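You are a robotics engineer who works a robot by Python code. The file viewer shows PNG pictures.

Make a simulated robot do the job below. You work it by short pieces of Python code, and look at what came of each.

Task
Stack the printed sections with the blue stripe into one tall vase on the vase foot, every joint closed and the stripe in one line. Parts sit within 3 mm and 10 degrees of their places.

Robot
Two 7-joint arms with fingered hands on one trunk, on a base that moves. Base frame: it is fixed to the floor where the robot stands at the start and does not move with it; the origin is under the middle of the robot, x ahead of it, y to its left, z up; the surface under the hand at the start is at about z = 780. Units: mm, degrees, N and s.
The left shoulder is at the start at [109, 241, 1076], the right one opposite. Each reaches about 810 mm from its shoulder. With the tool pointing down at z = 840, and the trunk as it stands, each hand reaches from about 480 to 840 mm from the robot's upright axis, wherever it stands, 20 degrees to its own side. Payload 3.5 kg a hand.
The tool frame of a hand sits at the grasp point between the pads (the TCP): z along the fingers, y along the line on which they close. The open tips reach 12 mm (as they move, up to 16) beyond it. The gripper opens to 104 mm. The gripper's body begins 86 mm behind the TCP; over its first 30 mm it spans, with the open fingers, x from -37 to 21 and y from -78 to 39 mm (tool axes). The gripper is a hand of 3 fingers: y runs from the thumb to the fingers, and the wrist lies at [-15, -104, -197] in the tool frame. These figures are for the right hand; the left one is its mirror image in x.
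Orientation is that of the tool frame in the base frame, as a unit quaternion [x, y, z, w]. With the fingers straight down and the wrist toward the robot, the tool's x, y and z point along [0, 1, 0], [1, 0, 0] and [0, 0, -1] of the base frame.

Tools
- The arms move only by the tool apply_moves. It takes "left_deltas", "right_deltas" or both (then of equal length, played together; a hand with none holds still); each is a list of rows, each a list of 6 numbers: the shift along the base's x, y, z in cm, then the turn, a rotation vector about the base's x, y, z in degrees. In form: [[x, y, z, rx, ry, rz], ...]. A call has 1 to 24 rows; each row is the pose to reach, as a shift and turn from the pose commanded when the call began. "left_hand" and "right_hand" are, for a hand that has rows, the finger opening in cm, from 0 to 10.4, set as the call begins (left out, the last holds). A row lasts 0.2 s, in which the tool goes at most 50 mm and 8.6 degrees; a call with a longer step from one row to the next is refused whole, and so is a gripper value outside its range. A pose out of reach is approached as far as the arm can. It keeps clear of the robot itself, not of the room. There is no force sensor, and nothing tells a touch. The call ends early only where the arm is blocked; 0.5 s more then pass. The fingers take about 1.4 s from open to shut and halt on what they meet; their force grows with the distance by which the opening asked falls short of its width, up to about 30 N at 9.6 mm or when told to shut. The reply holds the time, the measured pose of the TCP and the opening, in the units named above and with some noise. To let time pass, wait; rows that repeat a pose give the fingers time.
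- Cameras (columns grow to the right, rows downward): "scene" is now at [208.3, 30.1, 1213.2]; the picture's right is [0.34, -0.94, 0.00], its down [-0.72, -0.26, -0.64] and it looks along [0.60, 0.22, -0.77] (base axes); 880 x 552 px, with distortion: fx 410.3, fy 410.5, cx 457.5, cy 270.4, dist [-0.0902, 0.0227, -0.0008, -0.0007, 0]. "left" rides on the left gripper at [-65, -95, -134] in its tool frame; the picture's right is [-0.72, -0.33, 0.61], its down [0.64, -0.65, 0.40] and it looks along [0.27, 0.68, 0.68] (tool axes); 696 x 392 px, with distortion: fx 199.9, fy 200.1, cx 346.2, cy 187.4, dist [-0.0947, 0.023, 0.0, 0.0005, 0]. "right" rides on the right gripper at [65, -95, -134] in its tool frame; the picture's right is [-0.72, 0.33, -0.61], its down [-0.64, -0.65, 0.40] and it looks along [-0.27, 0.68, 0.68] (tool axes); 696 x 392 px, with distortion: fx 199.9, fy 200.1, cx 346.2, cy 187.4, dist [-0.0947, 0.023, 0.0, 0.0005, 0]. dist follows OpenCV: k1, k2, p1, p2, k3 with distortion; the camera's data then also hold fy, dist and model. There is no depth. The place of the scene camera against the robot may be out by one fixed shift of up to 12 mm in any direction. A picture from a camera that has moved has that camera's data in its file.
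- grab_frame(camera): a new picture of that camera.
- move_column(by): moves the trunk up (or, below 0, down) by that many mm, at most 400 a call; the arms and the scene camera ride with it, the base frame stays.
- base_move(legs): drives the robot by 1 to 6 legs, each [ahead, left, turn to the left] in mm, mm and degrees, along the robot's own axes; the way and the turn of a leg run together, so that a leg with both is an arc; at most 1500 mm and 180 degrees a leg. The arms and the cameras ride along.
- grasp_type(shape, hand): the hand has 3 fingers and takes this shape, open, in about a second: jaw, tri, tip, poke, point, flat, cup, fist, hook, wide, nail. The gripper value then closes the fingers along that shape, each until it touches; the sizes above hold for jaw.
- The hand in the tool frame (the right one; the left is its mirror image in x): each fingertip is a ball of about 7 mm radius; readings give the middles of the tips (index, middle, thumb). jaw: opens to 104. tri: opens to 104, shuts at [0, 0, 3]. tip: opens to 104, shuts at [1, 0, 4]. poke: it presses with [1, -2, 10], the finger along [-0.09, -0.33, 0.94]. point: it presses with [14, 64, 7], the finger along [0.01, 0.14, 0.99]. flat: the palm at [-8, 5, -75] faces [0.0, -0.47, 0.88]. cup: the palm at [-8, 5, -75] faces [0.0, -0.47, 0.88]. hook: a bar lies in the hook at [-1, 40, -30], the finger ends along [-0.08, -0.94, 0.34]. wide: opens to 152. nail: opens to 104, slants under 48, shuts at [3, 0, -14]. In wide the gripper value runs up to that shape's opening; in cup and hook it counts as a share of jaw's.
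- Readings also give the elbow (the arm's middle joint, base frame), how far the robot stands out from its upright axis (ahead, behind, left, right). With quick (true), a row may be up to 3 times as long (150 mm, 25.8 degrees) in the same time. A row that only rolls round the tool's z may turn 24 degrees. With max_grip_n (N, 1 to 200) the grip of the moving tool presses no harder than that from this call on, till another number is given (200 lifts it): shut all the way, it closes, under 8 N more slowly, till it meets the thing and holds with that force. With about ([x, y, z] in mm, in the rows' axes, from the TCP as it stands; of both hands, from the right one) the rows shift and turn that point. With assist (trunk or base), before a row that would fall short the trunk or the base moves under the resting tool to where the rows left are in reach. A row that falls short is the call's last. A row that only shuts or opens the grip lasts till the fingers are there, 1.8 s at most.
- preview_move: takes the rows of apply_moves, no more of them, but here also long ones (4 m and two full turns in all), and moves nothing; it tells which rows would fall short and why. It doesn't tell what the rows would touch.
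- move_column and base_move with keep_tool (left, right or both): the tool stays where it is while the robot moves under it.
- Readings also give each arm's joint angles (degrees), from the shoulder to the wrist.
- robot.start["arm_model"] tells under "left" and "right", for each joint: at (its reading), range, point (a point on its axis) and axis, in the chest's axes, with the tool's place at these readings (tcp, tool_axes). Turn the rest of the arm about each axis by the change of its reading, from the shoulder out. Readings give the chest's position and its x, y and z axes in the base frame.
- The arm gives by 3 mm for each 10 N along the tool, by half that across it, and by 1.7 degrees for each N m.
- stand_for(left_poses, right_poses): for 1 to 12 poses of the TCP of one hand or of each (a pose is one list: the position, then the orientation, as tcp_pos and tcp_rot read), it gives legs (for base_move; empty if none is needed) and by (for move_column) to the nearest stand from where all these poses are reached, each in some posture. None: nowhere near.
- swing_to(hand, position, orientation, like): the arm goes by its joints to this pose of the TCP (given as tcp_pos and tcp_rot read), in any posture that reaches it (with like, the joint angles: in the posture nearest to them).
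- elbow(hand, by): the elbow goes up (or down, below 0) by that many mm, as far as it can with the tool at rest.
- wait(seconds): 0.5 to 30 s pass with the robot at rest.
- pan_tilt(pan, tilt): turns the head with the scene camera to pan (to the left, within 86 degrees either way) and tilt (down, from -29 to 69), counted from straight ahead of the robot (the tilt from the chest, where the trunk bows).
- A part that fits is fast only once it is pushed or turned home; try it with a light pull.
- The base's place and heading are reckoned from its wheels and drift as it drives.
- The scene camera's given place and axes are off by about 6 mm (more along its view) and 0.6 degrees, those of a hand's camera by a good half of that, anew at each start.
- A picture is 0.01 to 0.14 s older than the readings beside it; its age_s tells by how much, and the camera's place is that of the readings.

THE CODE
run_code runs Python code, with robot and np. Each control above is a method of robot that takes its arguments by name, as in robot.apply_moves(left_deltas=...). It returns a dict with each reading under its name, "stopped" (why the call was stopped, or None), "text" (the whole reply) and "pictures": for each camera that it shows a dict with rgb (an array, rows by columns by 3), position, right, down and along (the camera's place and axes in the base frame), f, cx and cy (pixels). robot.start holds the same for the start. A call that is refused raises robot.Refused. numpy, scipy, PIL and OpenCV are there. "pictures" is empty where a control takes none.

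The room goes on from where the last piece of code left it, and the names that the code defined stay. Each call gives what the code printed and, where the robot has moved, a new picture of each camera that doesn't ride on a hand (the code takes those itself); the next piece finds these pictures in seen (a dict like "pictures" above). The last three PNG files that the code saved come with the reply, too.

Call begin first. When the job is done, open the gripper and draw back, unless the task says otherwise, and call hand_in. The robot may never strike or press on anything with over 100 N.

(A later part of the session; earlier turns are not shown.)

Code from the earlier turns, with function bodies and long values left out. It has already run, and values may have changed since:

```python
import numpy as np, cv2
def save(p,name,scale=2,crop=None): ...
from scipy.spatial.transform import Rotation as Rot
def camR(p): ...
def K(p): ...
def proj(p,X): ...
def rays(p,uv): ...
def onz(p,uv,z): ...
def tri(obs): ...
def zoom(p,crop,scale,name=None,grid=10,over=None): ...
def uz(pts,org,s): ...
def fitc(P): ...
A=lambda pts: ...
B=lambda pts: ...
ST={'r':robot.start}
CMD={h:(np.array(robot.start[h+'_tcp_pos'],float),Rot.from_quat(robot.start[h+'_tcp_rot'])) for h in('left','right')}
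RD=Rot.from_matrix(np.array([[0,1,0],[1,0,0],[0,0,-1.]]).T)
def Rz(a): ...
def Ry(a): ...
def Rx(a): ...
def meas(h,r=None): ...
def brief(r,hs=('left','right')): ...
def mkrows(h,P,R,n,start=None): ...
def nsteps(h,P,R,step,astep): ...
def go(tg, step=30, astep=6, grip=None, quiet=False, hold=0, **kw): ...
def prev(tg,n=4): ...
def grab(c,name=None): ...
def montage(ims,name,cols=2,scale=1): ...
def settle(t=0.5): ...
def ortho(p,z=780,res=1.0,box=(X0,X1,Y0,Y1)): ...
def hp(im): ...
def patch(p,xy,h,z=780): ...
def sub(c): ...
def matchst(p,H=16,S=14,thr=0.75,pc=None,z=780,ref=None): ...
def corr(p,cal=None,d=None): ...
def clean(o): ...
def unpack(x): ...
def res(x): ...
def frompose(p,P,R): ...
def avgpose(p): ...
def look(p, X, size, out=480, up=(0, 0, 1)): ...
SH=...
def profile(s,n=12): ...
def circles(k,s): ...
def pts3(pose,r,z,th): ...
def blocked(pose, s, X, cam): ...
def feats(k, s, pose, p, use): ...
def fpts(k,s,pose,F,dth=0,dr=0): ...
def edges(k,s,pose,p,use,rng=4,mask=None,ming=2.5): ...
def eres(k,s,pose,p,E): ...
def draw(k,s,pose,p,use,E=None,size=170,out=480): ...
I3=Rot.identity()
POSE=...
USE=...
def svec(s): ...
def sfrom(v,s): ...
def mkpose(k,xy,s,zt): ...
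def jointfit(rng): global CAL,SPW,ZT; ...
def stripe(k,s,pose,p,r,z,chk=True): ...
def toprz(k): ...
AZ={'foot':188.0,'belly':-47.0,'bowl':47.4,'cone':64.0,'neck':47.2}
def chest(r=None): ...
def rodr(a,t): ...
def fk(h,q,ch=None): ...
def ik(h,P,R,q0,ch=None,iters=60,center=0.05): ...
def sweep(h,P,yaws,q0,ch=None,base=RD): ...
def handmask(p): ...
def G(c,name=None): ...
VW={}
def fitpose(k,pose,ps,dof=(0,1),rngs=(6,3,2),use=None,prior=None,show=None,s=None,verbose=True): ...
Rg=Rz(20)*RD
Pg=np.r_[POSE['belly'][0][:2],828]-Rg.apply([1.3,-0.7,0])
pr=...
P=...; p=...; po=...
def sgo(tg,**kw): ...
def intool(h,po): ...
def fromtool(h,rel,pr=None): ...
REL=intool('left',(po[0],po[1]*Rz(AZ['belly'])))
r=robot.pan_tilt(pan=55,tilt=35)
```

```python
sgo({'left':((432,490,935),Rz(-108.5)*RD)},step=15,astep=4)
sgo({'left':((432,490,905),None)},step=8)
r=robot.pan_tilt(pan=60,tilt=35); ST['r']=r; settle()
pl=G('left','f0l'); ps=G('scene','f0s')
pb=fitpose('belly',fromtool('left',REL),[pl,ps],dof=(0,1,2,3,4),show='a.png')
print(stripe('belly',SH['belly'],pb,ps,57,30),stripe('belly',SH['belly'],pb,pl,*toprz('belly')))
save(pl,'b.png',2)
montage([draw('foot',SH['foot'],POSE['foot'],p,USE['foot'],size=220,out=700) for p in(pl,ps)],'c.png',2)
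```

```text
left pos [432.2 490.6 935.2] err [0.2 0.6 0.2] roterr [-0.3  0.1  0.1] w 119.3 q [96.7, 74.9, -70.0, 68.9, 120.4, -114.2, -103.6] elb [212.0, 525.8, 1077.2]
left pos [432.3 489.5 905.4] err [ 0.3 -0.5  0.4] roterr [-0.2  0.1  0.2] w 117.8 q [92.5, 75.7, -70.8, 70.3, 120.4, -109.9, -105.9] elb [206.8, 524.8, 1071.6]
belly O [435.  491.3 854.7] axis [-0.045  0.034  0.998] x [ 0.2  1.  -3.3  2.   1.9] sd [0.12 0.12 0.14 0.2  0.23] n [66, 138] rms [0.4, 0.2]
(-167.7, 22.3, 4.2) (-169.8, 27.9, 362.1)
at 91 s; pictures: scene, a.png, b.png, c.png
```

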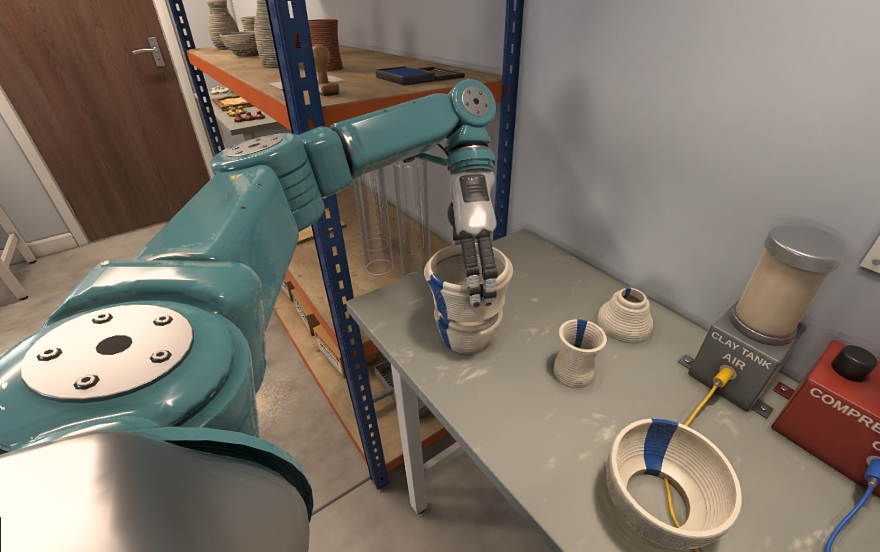

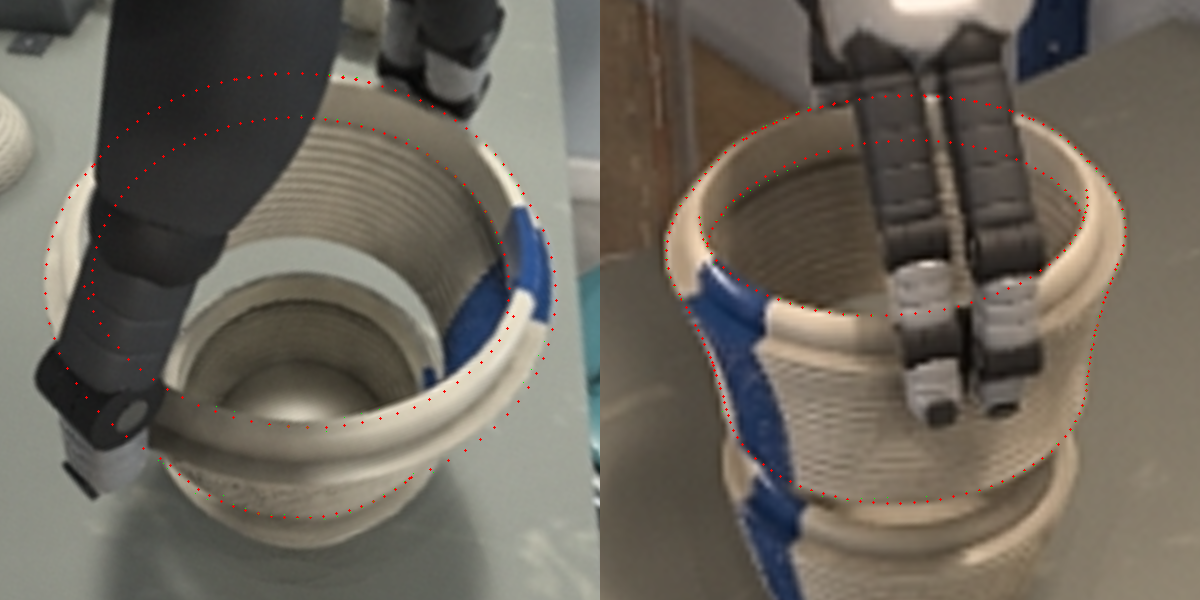

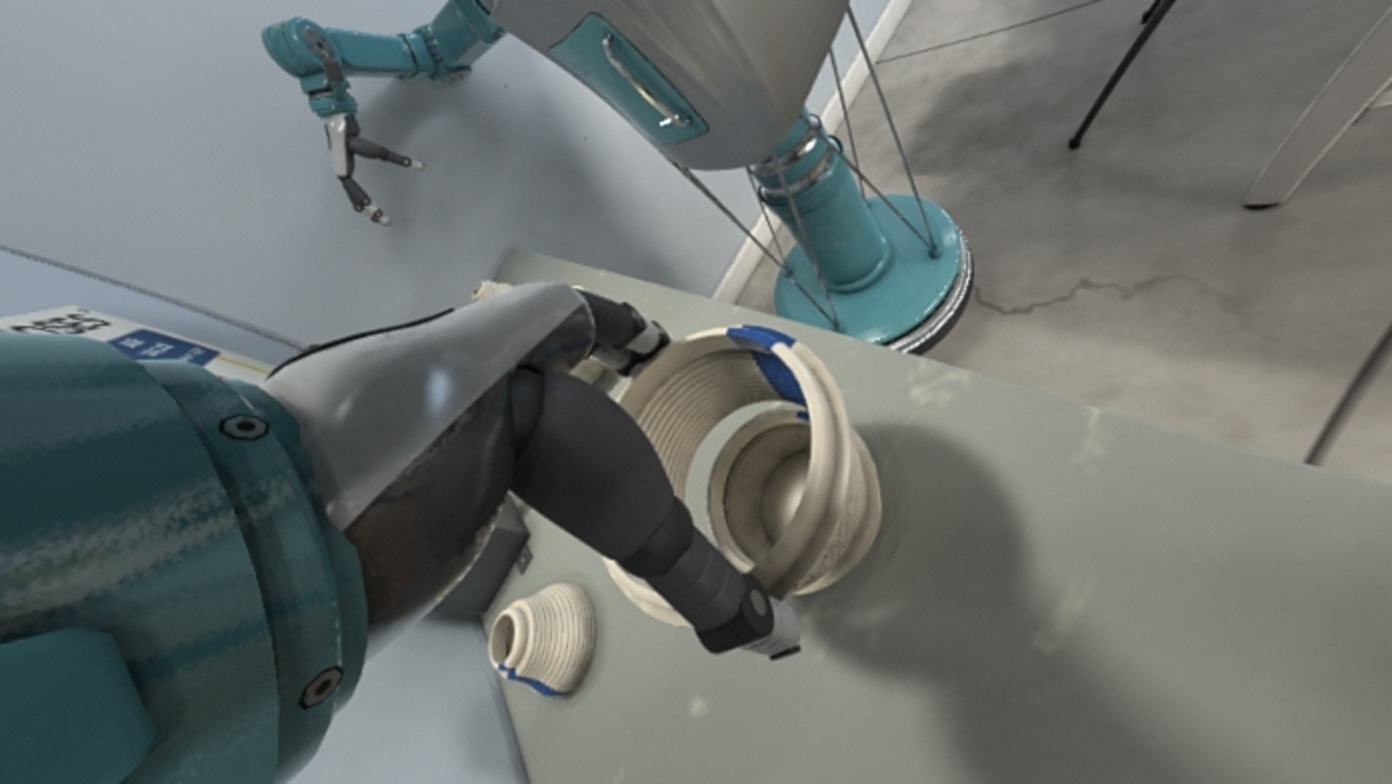

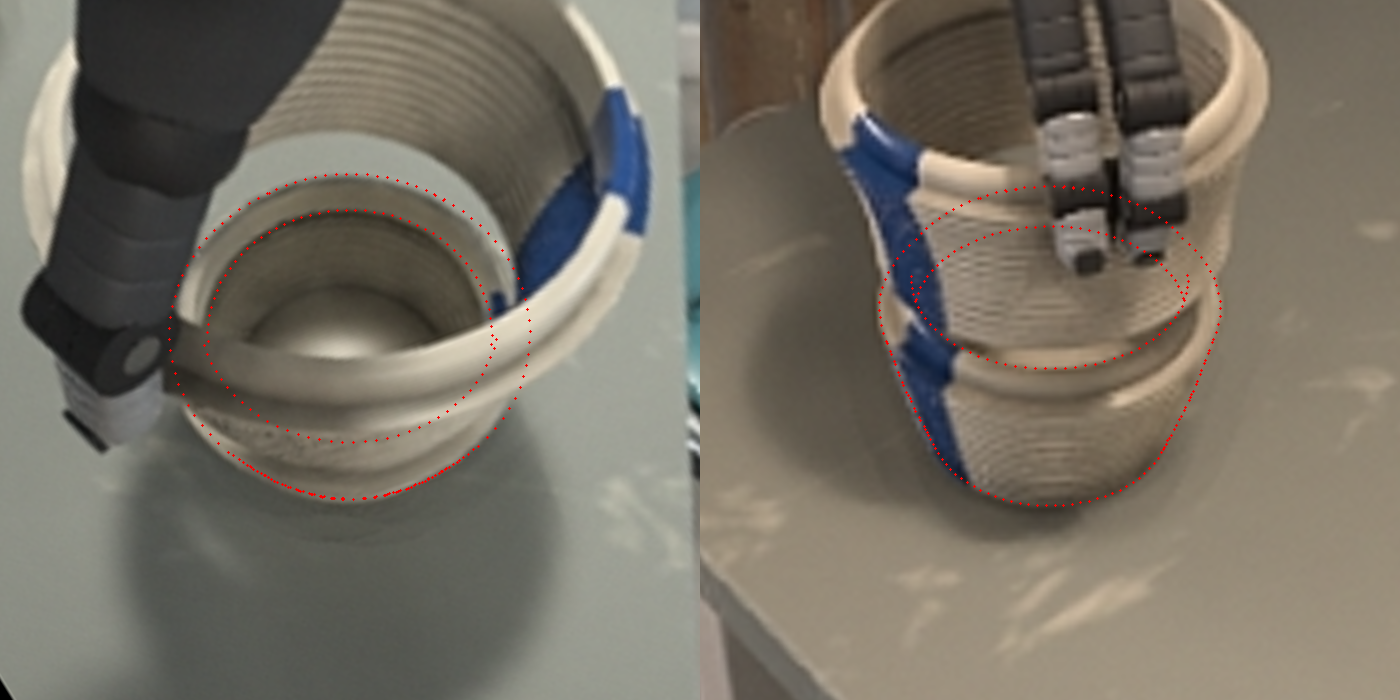

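```python
print(ST['r']['left_gripper_width'],ST['r']['left_fingertips'])
U2=dict(USE['belly']); U2['sock']='far'
for tilt in (0,4,8):
    ini=(pb[0],Rot.from_rotvec(np.radians(tilt)*np.array([0.95,-0.3,0]))*pb[1])
    pb2=fitpose('belly',ini,[pl,ps],dof=(0,1,2,3,4),rngs=(8,5,3,2),use=U2,show='a%d.png'%tilt)
```

```text
117.8 [[-6.6, 66.1, -1.3], [12.0, 61.6, 0.4], [0.1, -70.7, -3.6]]
belly O [434.7 490.7 854.4] axis [-0.039  0.048  0.998] x [-0.1 -0.1 -0.3  0.7 -0.4] sd [0.13 0.11 0.14 0.19 0.22] n [79, 151] rms [0.51, 0.26]
belly O [434.9 491.  854.6] axis [-0.043  0.042  0.998] x [ 0.6  2.1 -0.   4.  -1.9] sd [0.13 0.11 0.15 0.2  0.22] n [81, 146] rms [0.57, 0.22]
belly O [436.7 493.6 853.9] axis [-0.118 -0.094  0.989] x [ 0.6  2.5 -0.9  0.5  1.8] sd [0.14 0.14 0.2  0.21 0.24] n [81, 112] rms [0.5, 0.43]
at 91 s; pictures: a0.png, a4.png, a8.png
```

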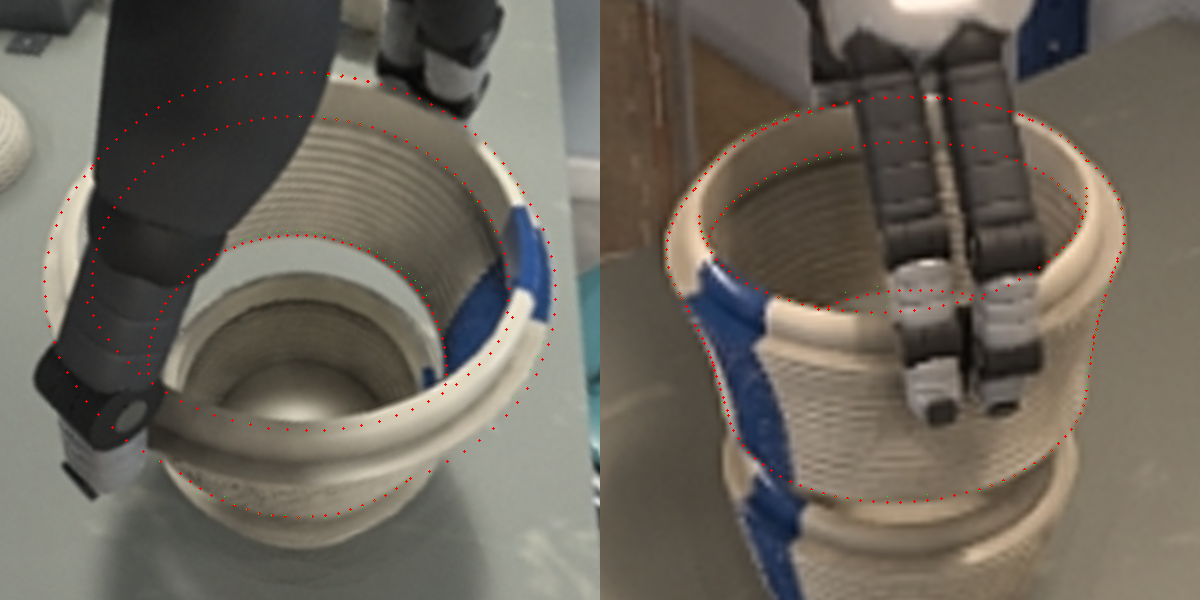

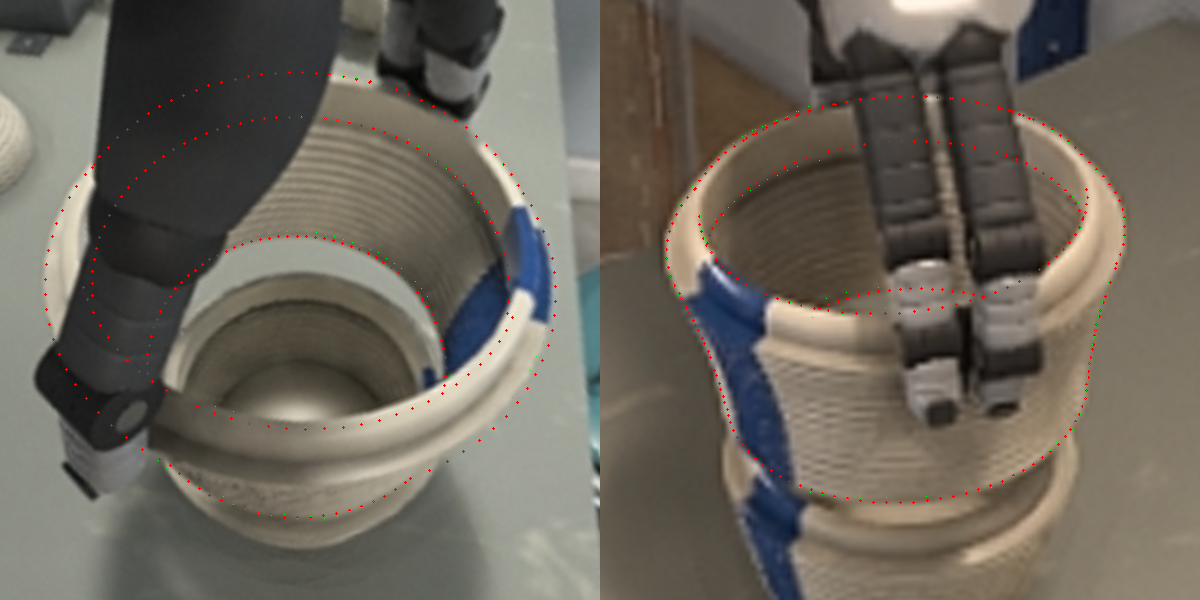

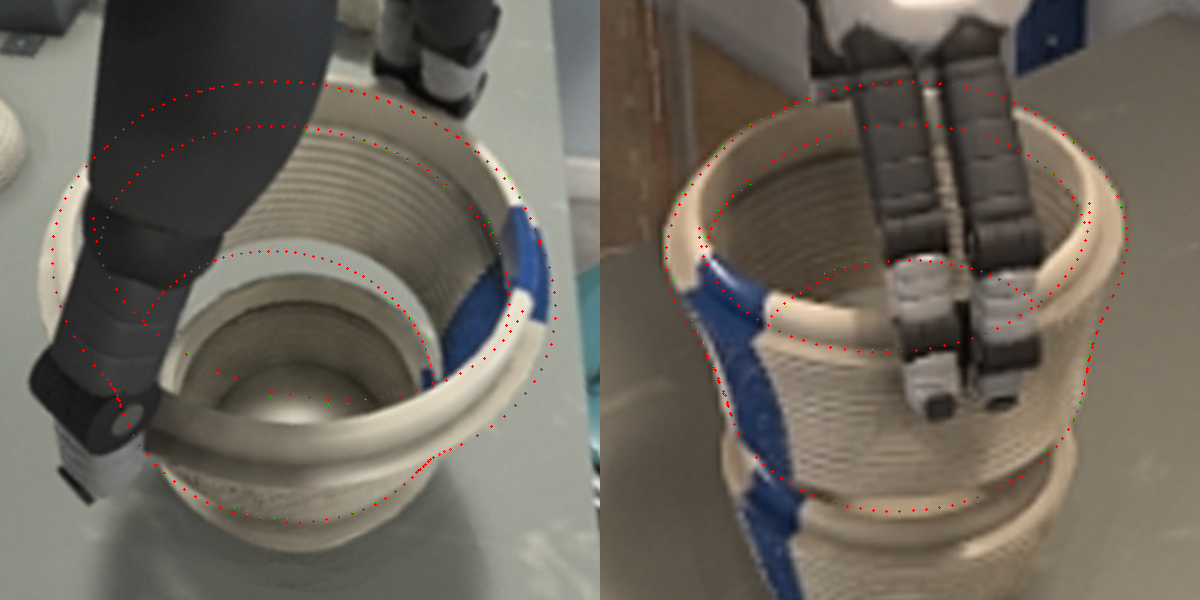

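```python
sgo({'right':((500,0,1000),Rz(30)*RD)},step=45,astep=8)
sgo({'right':((520,270,950),Rz(75)*RD)},step=45,astep=8); settle()
print(ST['r']['left_gripper_width'],ST['r']['left_fingertips'])
pl=G('left','f1l'); ps=G('scene','f1s'); pr=G('right','f1r')
for ps_ in ([pl],[pr],[pl,pr]):
    pb2=fitpose('belly',pb,ps_,dof=(0,1,2,3,4),rngs=(5,3,2),use=U2,show='a.png')
save(pr,'b.png',2)
montage([draw('foot',SH['foot'],POSE['foot'],p,USE['foot'],size=220,out=700) for p in(pl,pr)],'c.png',2)
```

```text
right pos [499.7   0.4 998.1] err [-0.3  0.4 -1.9] roterr [-0.   0.2 -0.3] w 103.5 q [114.5, 23.8, -79.8, 111.3, 72.7, -80.7, 59.7] elb [385.1, -338.0, 1142.5]
right hand would fall short: row 10 (row 10: joint 2 at its end (1 is at the shoulder); short by 15.0 mm and 2.0 degrees; no clear posture reaches the last pose from here; it does with the base 100.0 mm ahead and 0.0 to the left; it does with the tool turned by [14.0, -4.0, 0.0] degrees about the base axes; with assist the robot looks for a place from which the rows are in reach)
right fingertips at the last pose, as now bent (base frame): [[529.0, 328.0, 946.0], [545.0, 324.0, 945.0], [504.0, 213.0, 947.0]]
Traceback (most recent call last):
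  File "code31", line 3, in <module>
    sgo({'right':((520,270,950),Rz(75)*RD)},step=45,astep=8); settle()
    ~~~^^^^^^^^^^^^^^^^^^^^^^^^^^^^^^^^^^^^^^^^^^^^^^^^^^^^^
  File "code28", line 6, in sgo
    if 'fall short' in r['text']: print(r['text']); raise RuntimeError('would fall short')
                                                    ^^^^^^^^^^^^^^^^^^^^^^^^^^^^^^^^^^^^^^
RuntimeError: would fall short
at 93 s; pictures: scene
```

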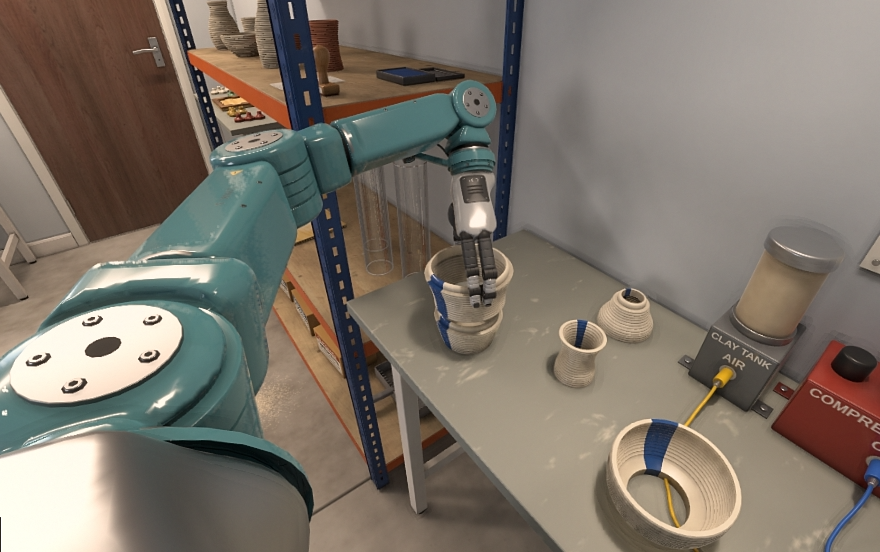

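```python
sgo({'right':((490,220,930),Rz(65)*RD)},step=45,astep=8); settle()
print(ST['r']['left_gripper_width'],ST['r']['left_fingertips'])
pl=G('left','f1l'); ps=G('scene','f1s'); pr=G('right','f1r')
for ps_ in ([pl],[pr],[pl,pr]):
    pb2=fitpose('belly',pb,ps_,dof=(0,1,2,3,4),rngs=(5,3,2),use=U2,show='a.png')
save(pr,'b.png',2)
montage([draw('foot',SH['foot'],POSE['foot'],p,USE['foot'],size=220,out=700) for p in(pl,pr)],'c.png',2)
```

```text
right pos [490.4 222.8 927.3] err [ 0.4  2.8 -2.7] roterr [ 0.1 -0.1 -0.1] w 104.0 q [107.2, -12.1, -84.9, 70.2, 79.1, -60.1, 20.3] elb [396.5, -148.2, 1103.1]
117.8 [[-6.6, 66.1, -1.3], [12.1, 61.8, 0.2], [0.2, -69.5, -4.7]]
belly O [435.5 490.8 855. ] axis [-0.024  0.038  0.999] x [ 1.2 -0.4  0.3  0.  -1.2] sd [0.19 0.35 0.52 0.25 0.46] n [88] rms [0.31]
belly O [433.9 490.4 854.3] axis [-0.045  0.034  0.998] x [-1.1 -0.9 -0.3 -0.   0. ] sd [0.18 0.66 0.33 0.23 0.19] n [153] rms [0.14]
belly O [434.1 490.3 854.4] axis [-0.046  0.035  0.998] x [-0.9 -1.  -0.3  0.1  0.1] sd [0.13 0.13 0.11 0.16 0.18] n [83, 154] rms [0.75, 0.17]
at 95 s; pictures: scene, a.png, b.png, c.png
```

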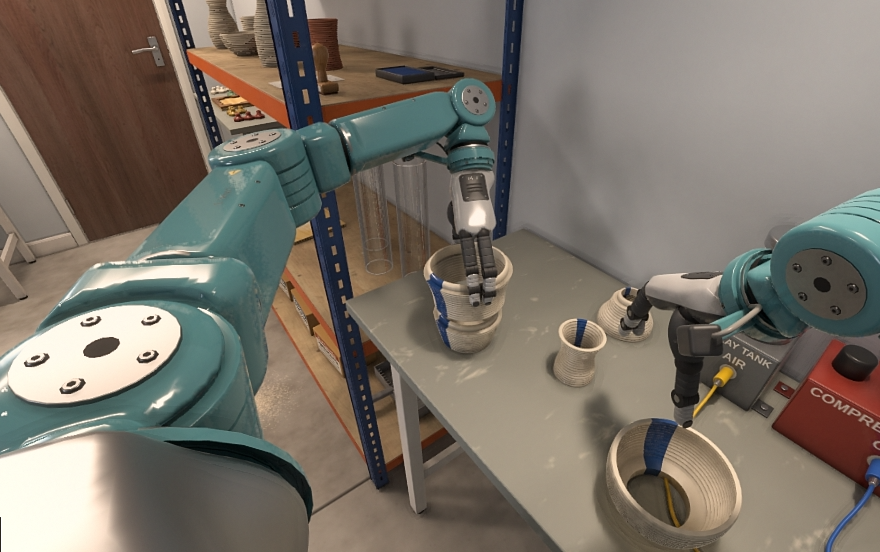

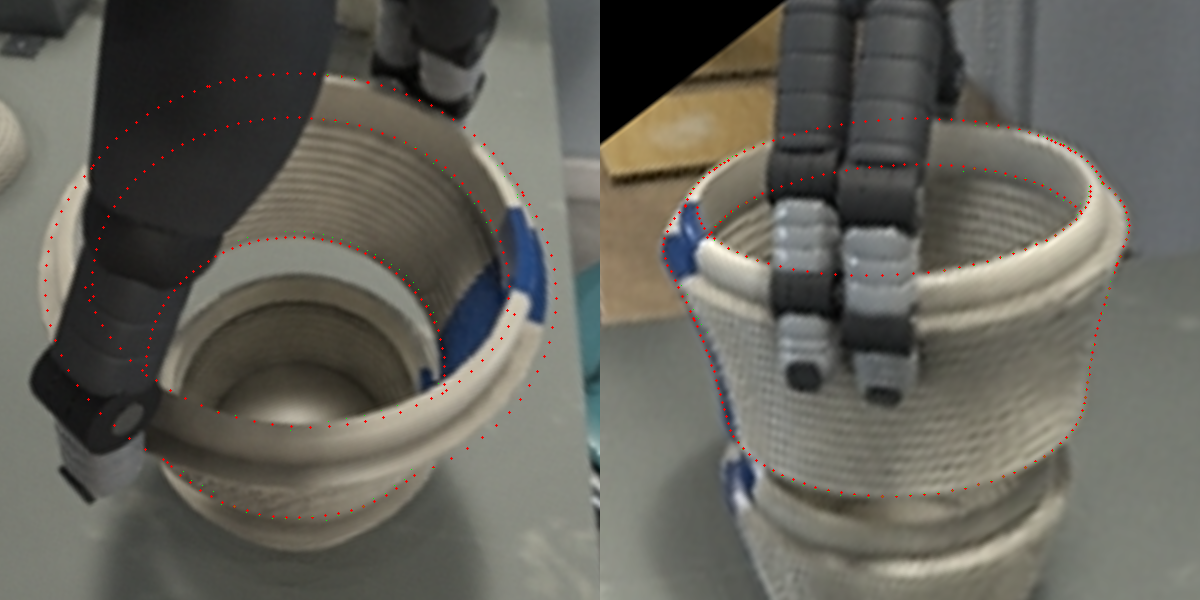

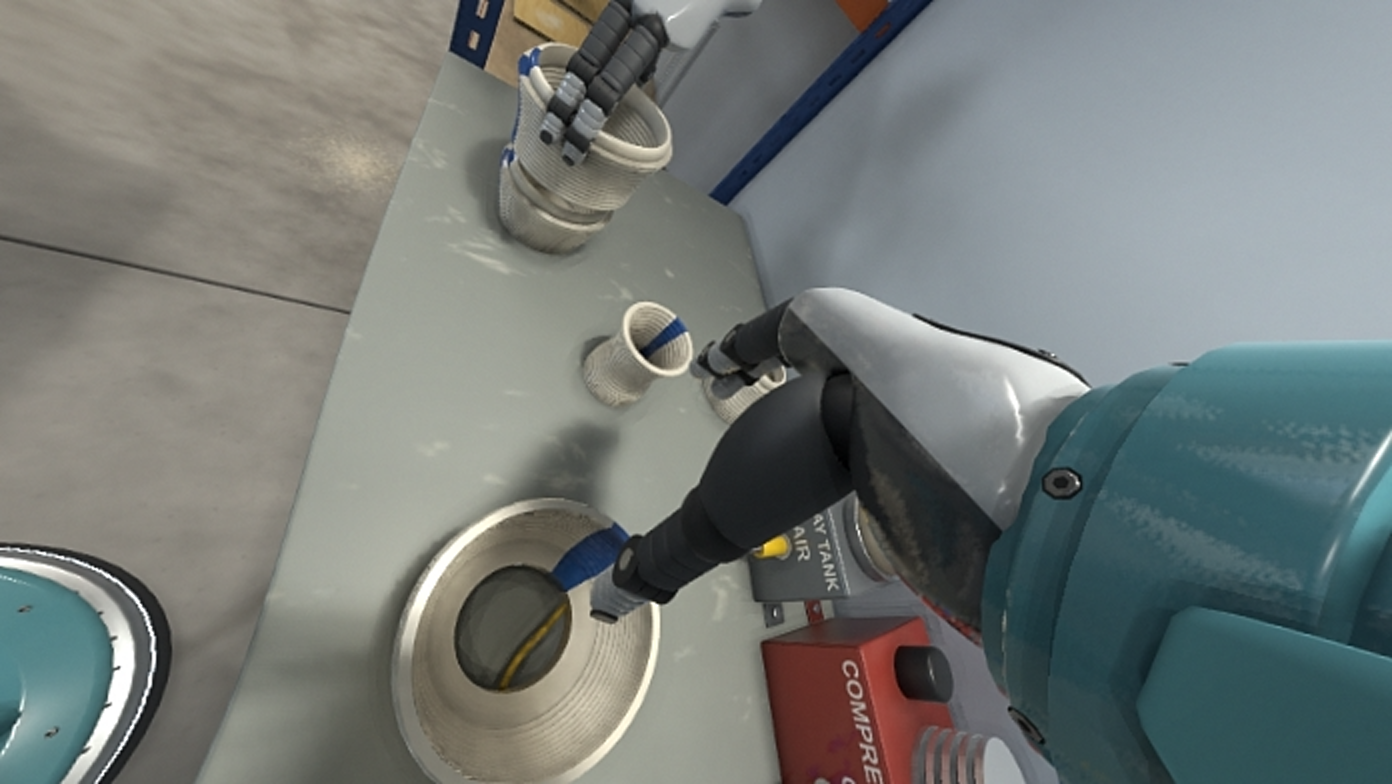

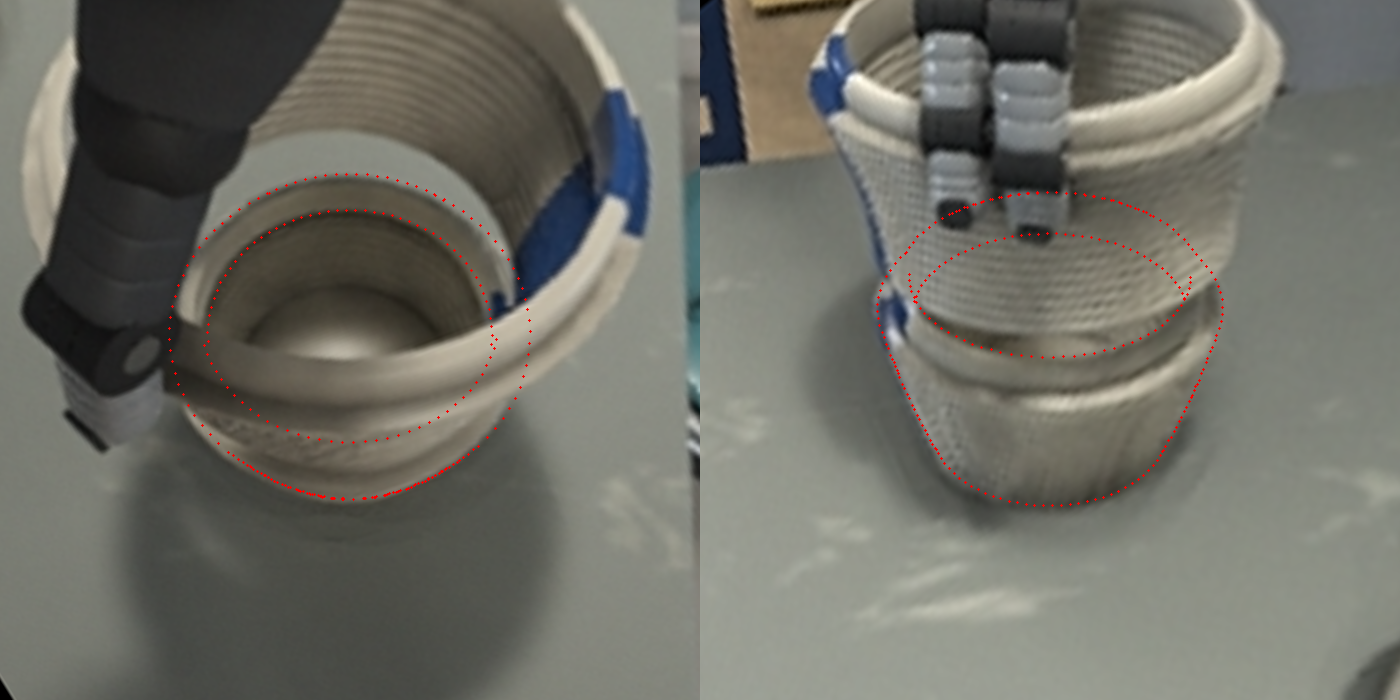

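```python
def alignR(axis,R):
    a=R.apply([0,0,1]); axis=np.array(axis,float)/np.linalg.norm(axis); v=np.cross(a,axis); s=np.linalg.norm(v)
    return (Rot.from_rotvec(v/s*np.arctan2(s,a@axis)) if s>1e-9 else I3)*R
def toolfor(h,now,tgt):
    P,R=CMD[h]; D=tgt[1]*now[1].inv(); return tgt[0]+D.apply(P-now[0]),D*R
now=(np.array([434.9,490.6,854.5]),alignR([-0.038,0.036,1],Rz(-169.8)))
cf=POSE['foot'][0][:2]
tgt=(np.r_[cf,845],Rz(-172))
sgo({'left':toolfor('left',now,tgt)},step=4,astep=1.5); settle()
print(ST['r']['left_gripper_width'],ST['r']['left_fingertips'])
pl=G('left','f2l'); ps=G('scene','f2s'); pr=G('right','f2r')
U3={'sil':1,'in_top':'near'}
for ps_,u in (([pl],U2),([pr],U3),([ps],U3),([pl,pr,ps],U2)):
    pb2=fitpose('belly',tgt,ps_,dof=(0,1,2,3,4),rngs=(4,3,2),use=u,show='a.png')
print(stripe('belly',SH['belly'],pb2,pl,*toprz('belly')))
```

```text
left pos [430.6 486.7 894.5] err [-0.5 -0.6 -1. ] roterr [ 0.   0.2 -0.2] w 118.3 q [96.6, 74.3, -77.2, 70.6, 119.5, -110.2, -106.5] elb [215.5, 525.0, 1074.0]
118.3 [[-5.8, 65.5, -2.0], [11.0, 63.6, 1.5], [0.2, -69.5, -4.7]]
belly O [432.5 488.6 845.6] axis [0.036 0.013 0.999] x [ 1.4 -0.6  0.6  0.5 -2.1] sd [0.19 0.24 0.38 0.25 0.5 ] n [90] rms [0.3]
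belly O [431.1 489.  845.1] axis [ 0.008 -0.006  1.   ] x [-0.9 -0.9  0.1 -0.4 -0.4] sd [0.19 0.69 0.37 0.26 0.25] n [123] rms [0.14]
belly O [431.3 488.9 846.2] axis [ 0.009 -0.006  1.   ] x [-0.6 -1.   1.2 -0.4 -0.4] sd [0.47 0.73 0.62 0.28 0.25] n [125] rms [0.13]
belly O [431.5 488.8 845.4] axis [ 0.01  -0.002  1.   ] x [-0.4 -0.9  0.4 -0.2 -0.6] sd [0.1  0.11 0.11 0.15 0.16] n [83, 152, 153] rms [0.86, 0.23, 0.24]
(-175.0, 26.0, 357.0)
at 97 s; pictures: scene, a.png
```

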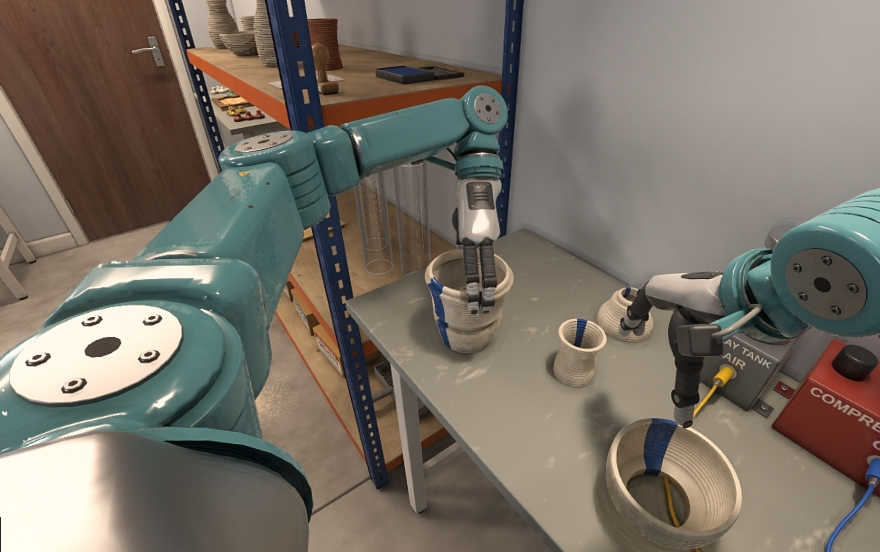

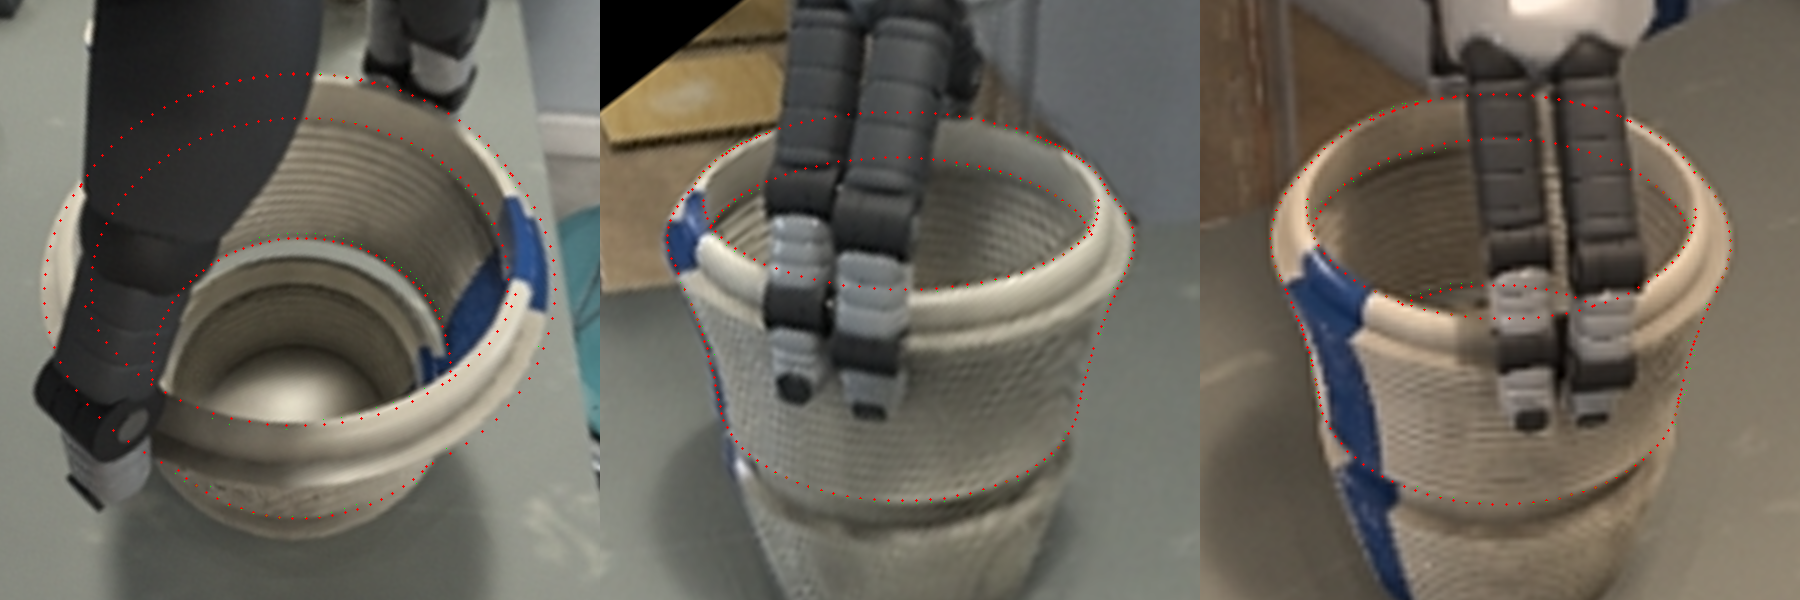

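```python
now=(np.array([431.6,488.8,845.4]),alignR([0.01,-0.003,1],Rz(-173.7)))
tgt=(np.r_[cf,843],Rz(-172))
sgo({'left':toolfor('left',now,tgt)},step=2,astep=1)
z=843
for dz in (6,4,3.5):
    z-=dz
    go({'left':(CMD['left'][0]-[0,0,dz],None)},step=1.5); settle()
    pl=G('left'); ps=G('scene'); pr=G('right')
    pb2=fitpose('belly',(np.r_[cf,z],Rz(-172)),[pr,ps],dof=(0,1,2,3,4),rngs=(4,3,2),use=U3)
    if pb2[0][2]>z+2.5: break
montage([look(p,np.r_[cf,840],170,600) for p in (pl,pr,ps)],'a.png',3)
```

```text
left pos [432.3 487.  892.5] err [ 1.  -1.3 -0.6] roterr [-0.1  0.2 -0. ] w 118.3 q [96.0, 74.9, -77.0, 70.7, 120.0, -108.8, -105.9] elb [208.4, 521.7, 1072.1]
left pos [431.8 488.5 886.9] err [ 0.5  0.2 -0.2] roterr [-0.1  0.2 -0.1] w 118.3 q [95.2, 75.0, -77.2, 70.6, 119.9, -108.2, -106.5] elb [213.1, 525.3, 1071.8]
belly O [432.4 490.6 837.1] axis [0.003 0.002 1.   ] x [ 0.3  1.   0.1  0.1 -0.2] sd [0.16 0.32 0.23 0.2  0.2 ] n [121, 129] rms [0.29, 0.21]
left pos [432.  488.6 884.5] err [0.7 0.3 1.4] roterr [-0.1  0.2 -0. ] w 118.3 q [94.8, 75.1, -77.2, 70.7, 119.9, -107.8, -106.9] elb [211.3, 526.7, 1069.9]
belly O [432.2 491.5 833.7] axis [-0.001  0.001  1.   ] x [-0.1  1.9  0.7  0.1  0. ] sd [0.16 0.34 0.24 0.2  0.19] n [127, 127] rms [0.26, 0.24]
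left pos [431.2 488.2 880.5] err [-0.1 -0.1  0.9] roterr [-0.2  0.2 -0. ] w 119.7 q [94.4, 75.1, -77.3, 70.7, 119.9, -107.3, -107.1] elb [209.7, 525.5, 1070.9]
belly O [431.9 490.1 831.7] axis [0.002 0.004 1.   ] x [-0.3  0.5  2.2  0.2 -0.2] sd [0.18 0.36 0.24 0.19 0.18] n [110, 128] rms [0.2, 0.21]
at 102 s; pictures: scene, a.png
```

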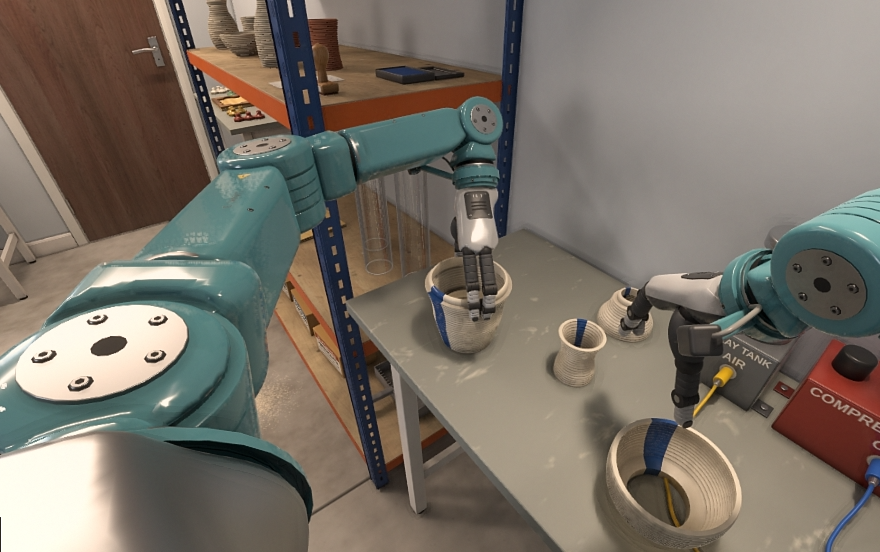

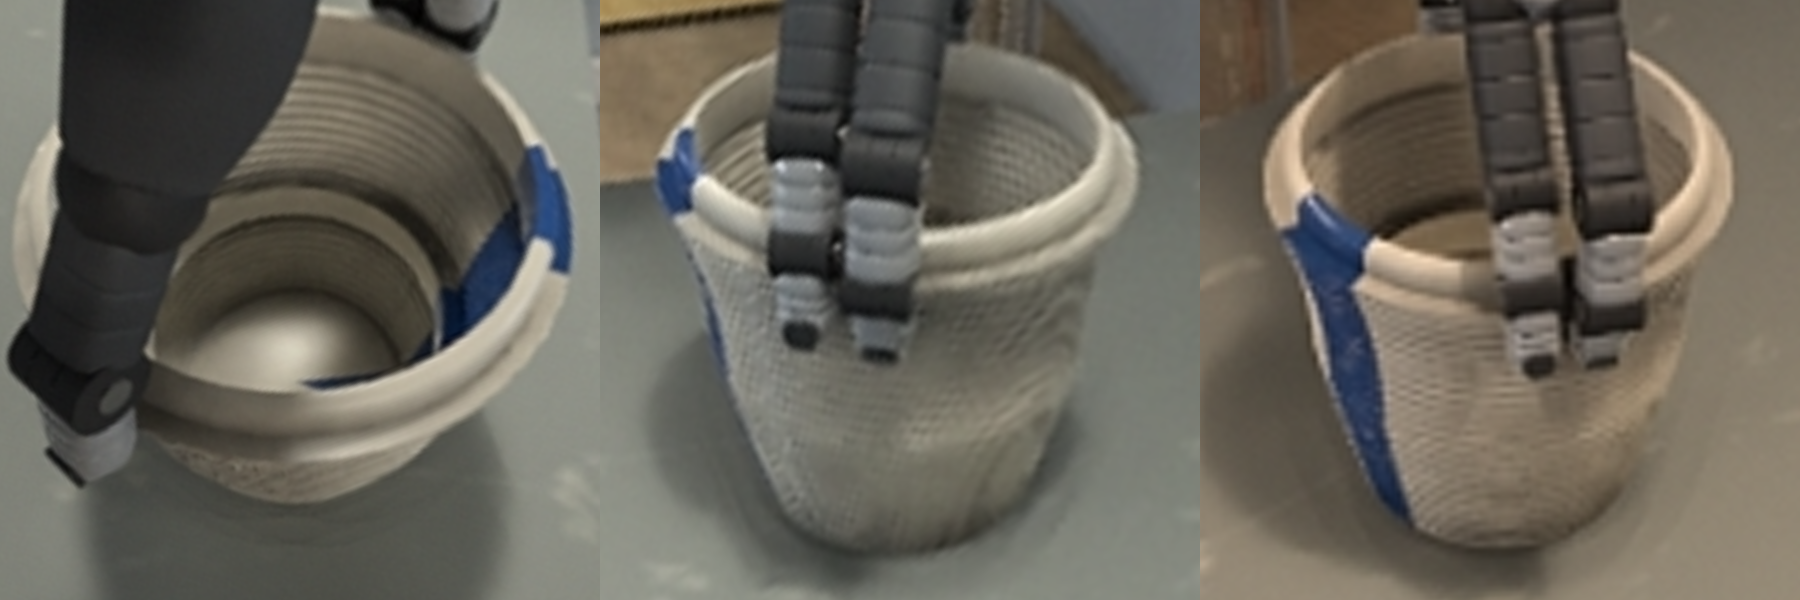

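```python
go({'left':(CMD['left'][0]-[0,0,2],None)},step=1); settle()
pb2=fitpose('belly',(np.r_[cf,831],Rz(-172)),[G('right'),G('scene')],dof=(0,1,2,3,4),rngs=(3,2),use=U3)
go({'left':(CMD['left'][0]+[0,0,2],None)},step=1,quiet=True)
go({'left':(None,None)},grip={'left':142}); settle(1)
pb2=fitpose('belly',(np.r_[cf,831],Rz(-172)),[G('right'),G('scene')],dof=(0,1,2,3,4),rngs=(3,2),use=U3)
go({'left':(CMD['left'][0]+[0,0,20],None)},step=4,quiet=True)
sgo({'left':(CMD['left'][0]+[0,0,35],Rz(-95)*RD)},step=10,astep=4); settle()
pl=G('left','g1l'); ps=G('scene','g1s'); pr=G('right','g1r')
pb2=fitpose('belly',(np.r_[cf,831],Rz(-172)),[pl,pr,ps],dof=(0,1,2,3,4),rngs=(3,2),use=U3,show='b.png')
print([stripe('belly',SH['belly'],pb2,p,*toprz('belly')) for p in (pl,ps)])
montage([look(p,np.r_[cf,840],170,600) for p in (pl,pr,ps)],'a.png',3)
```

```text
left pos [431.2 488.1 880.2] err [-0.1 -0.2  2.6] roterr [-0.2  0.1 -0.1] w 119.6 q [94.3, 75.1, -77.3, 70.7, 119.9, -107.3, -107.1] elb [209.7, 525.5, 1070.9]
belly O [431.7 489.9 831.7] axis [0.002 0.003 1.   ] x [-0.4  0.3  0.7  0.1 -0.1] sd [0.18 0.36 0.23 0.19 0.18] n [110, 121] rms [0.19, 0.2]
left pos [431.5 488.  880.9] err [ 0.2 -0.3  1.3] roterr [-0.1  0.2 -0.1] w 140.7 q [94.2, 75.1, -77.2, 70.9, 119.8, -107.2, -107.0] elb [209.7, 525.5, 1070.9]
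belly O [432.  490.2 831.6] axis [0.003 0.002 1.   ] x [-0.1  0.6  0.6  0.1 -0.2] sd [0.18 0.36 0.24 0.19 0.19] n [113, 129] rms [0.22, 0.22]
left pos [430.9 488.1 936.5] err [-0.4 -0.2  1.9] roterr [ 0.   0.  -0.2] w 140.8 q [98.0, 80.0, -72.4, 74.4, 123.5, -105.5, -92.4] elb [186.6, 534.2, 1079.8]
belly O [432.4 490.8 831.5] axis [ 0.001 -0.004  1.   ] x [ 0.2  1.   0.5 -0.2  0. ] sd [0.11 0.12 0.11 0.12 0.17] n [67, 131, 137] rms [0.53, 0.32, 0.2]
[(-171.5, 28.2, 360.5), (-171.2, 26.6, 0.8)]
at 109 s; pictures: scene, b.png, a.png
```

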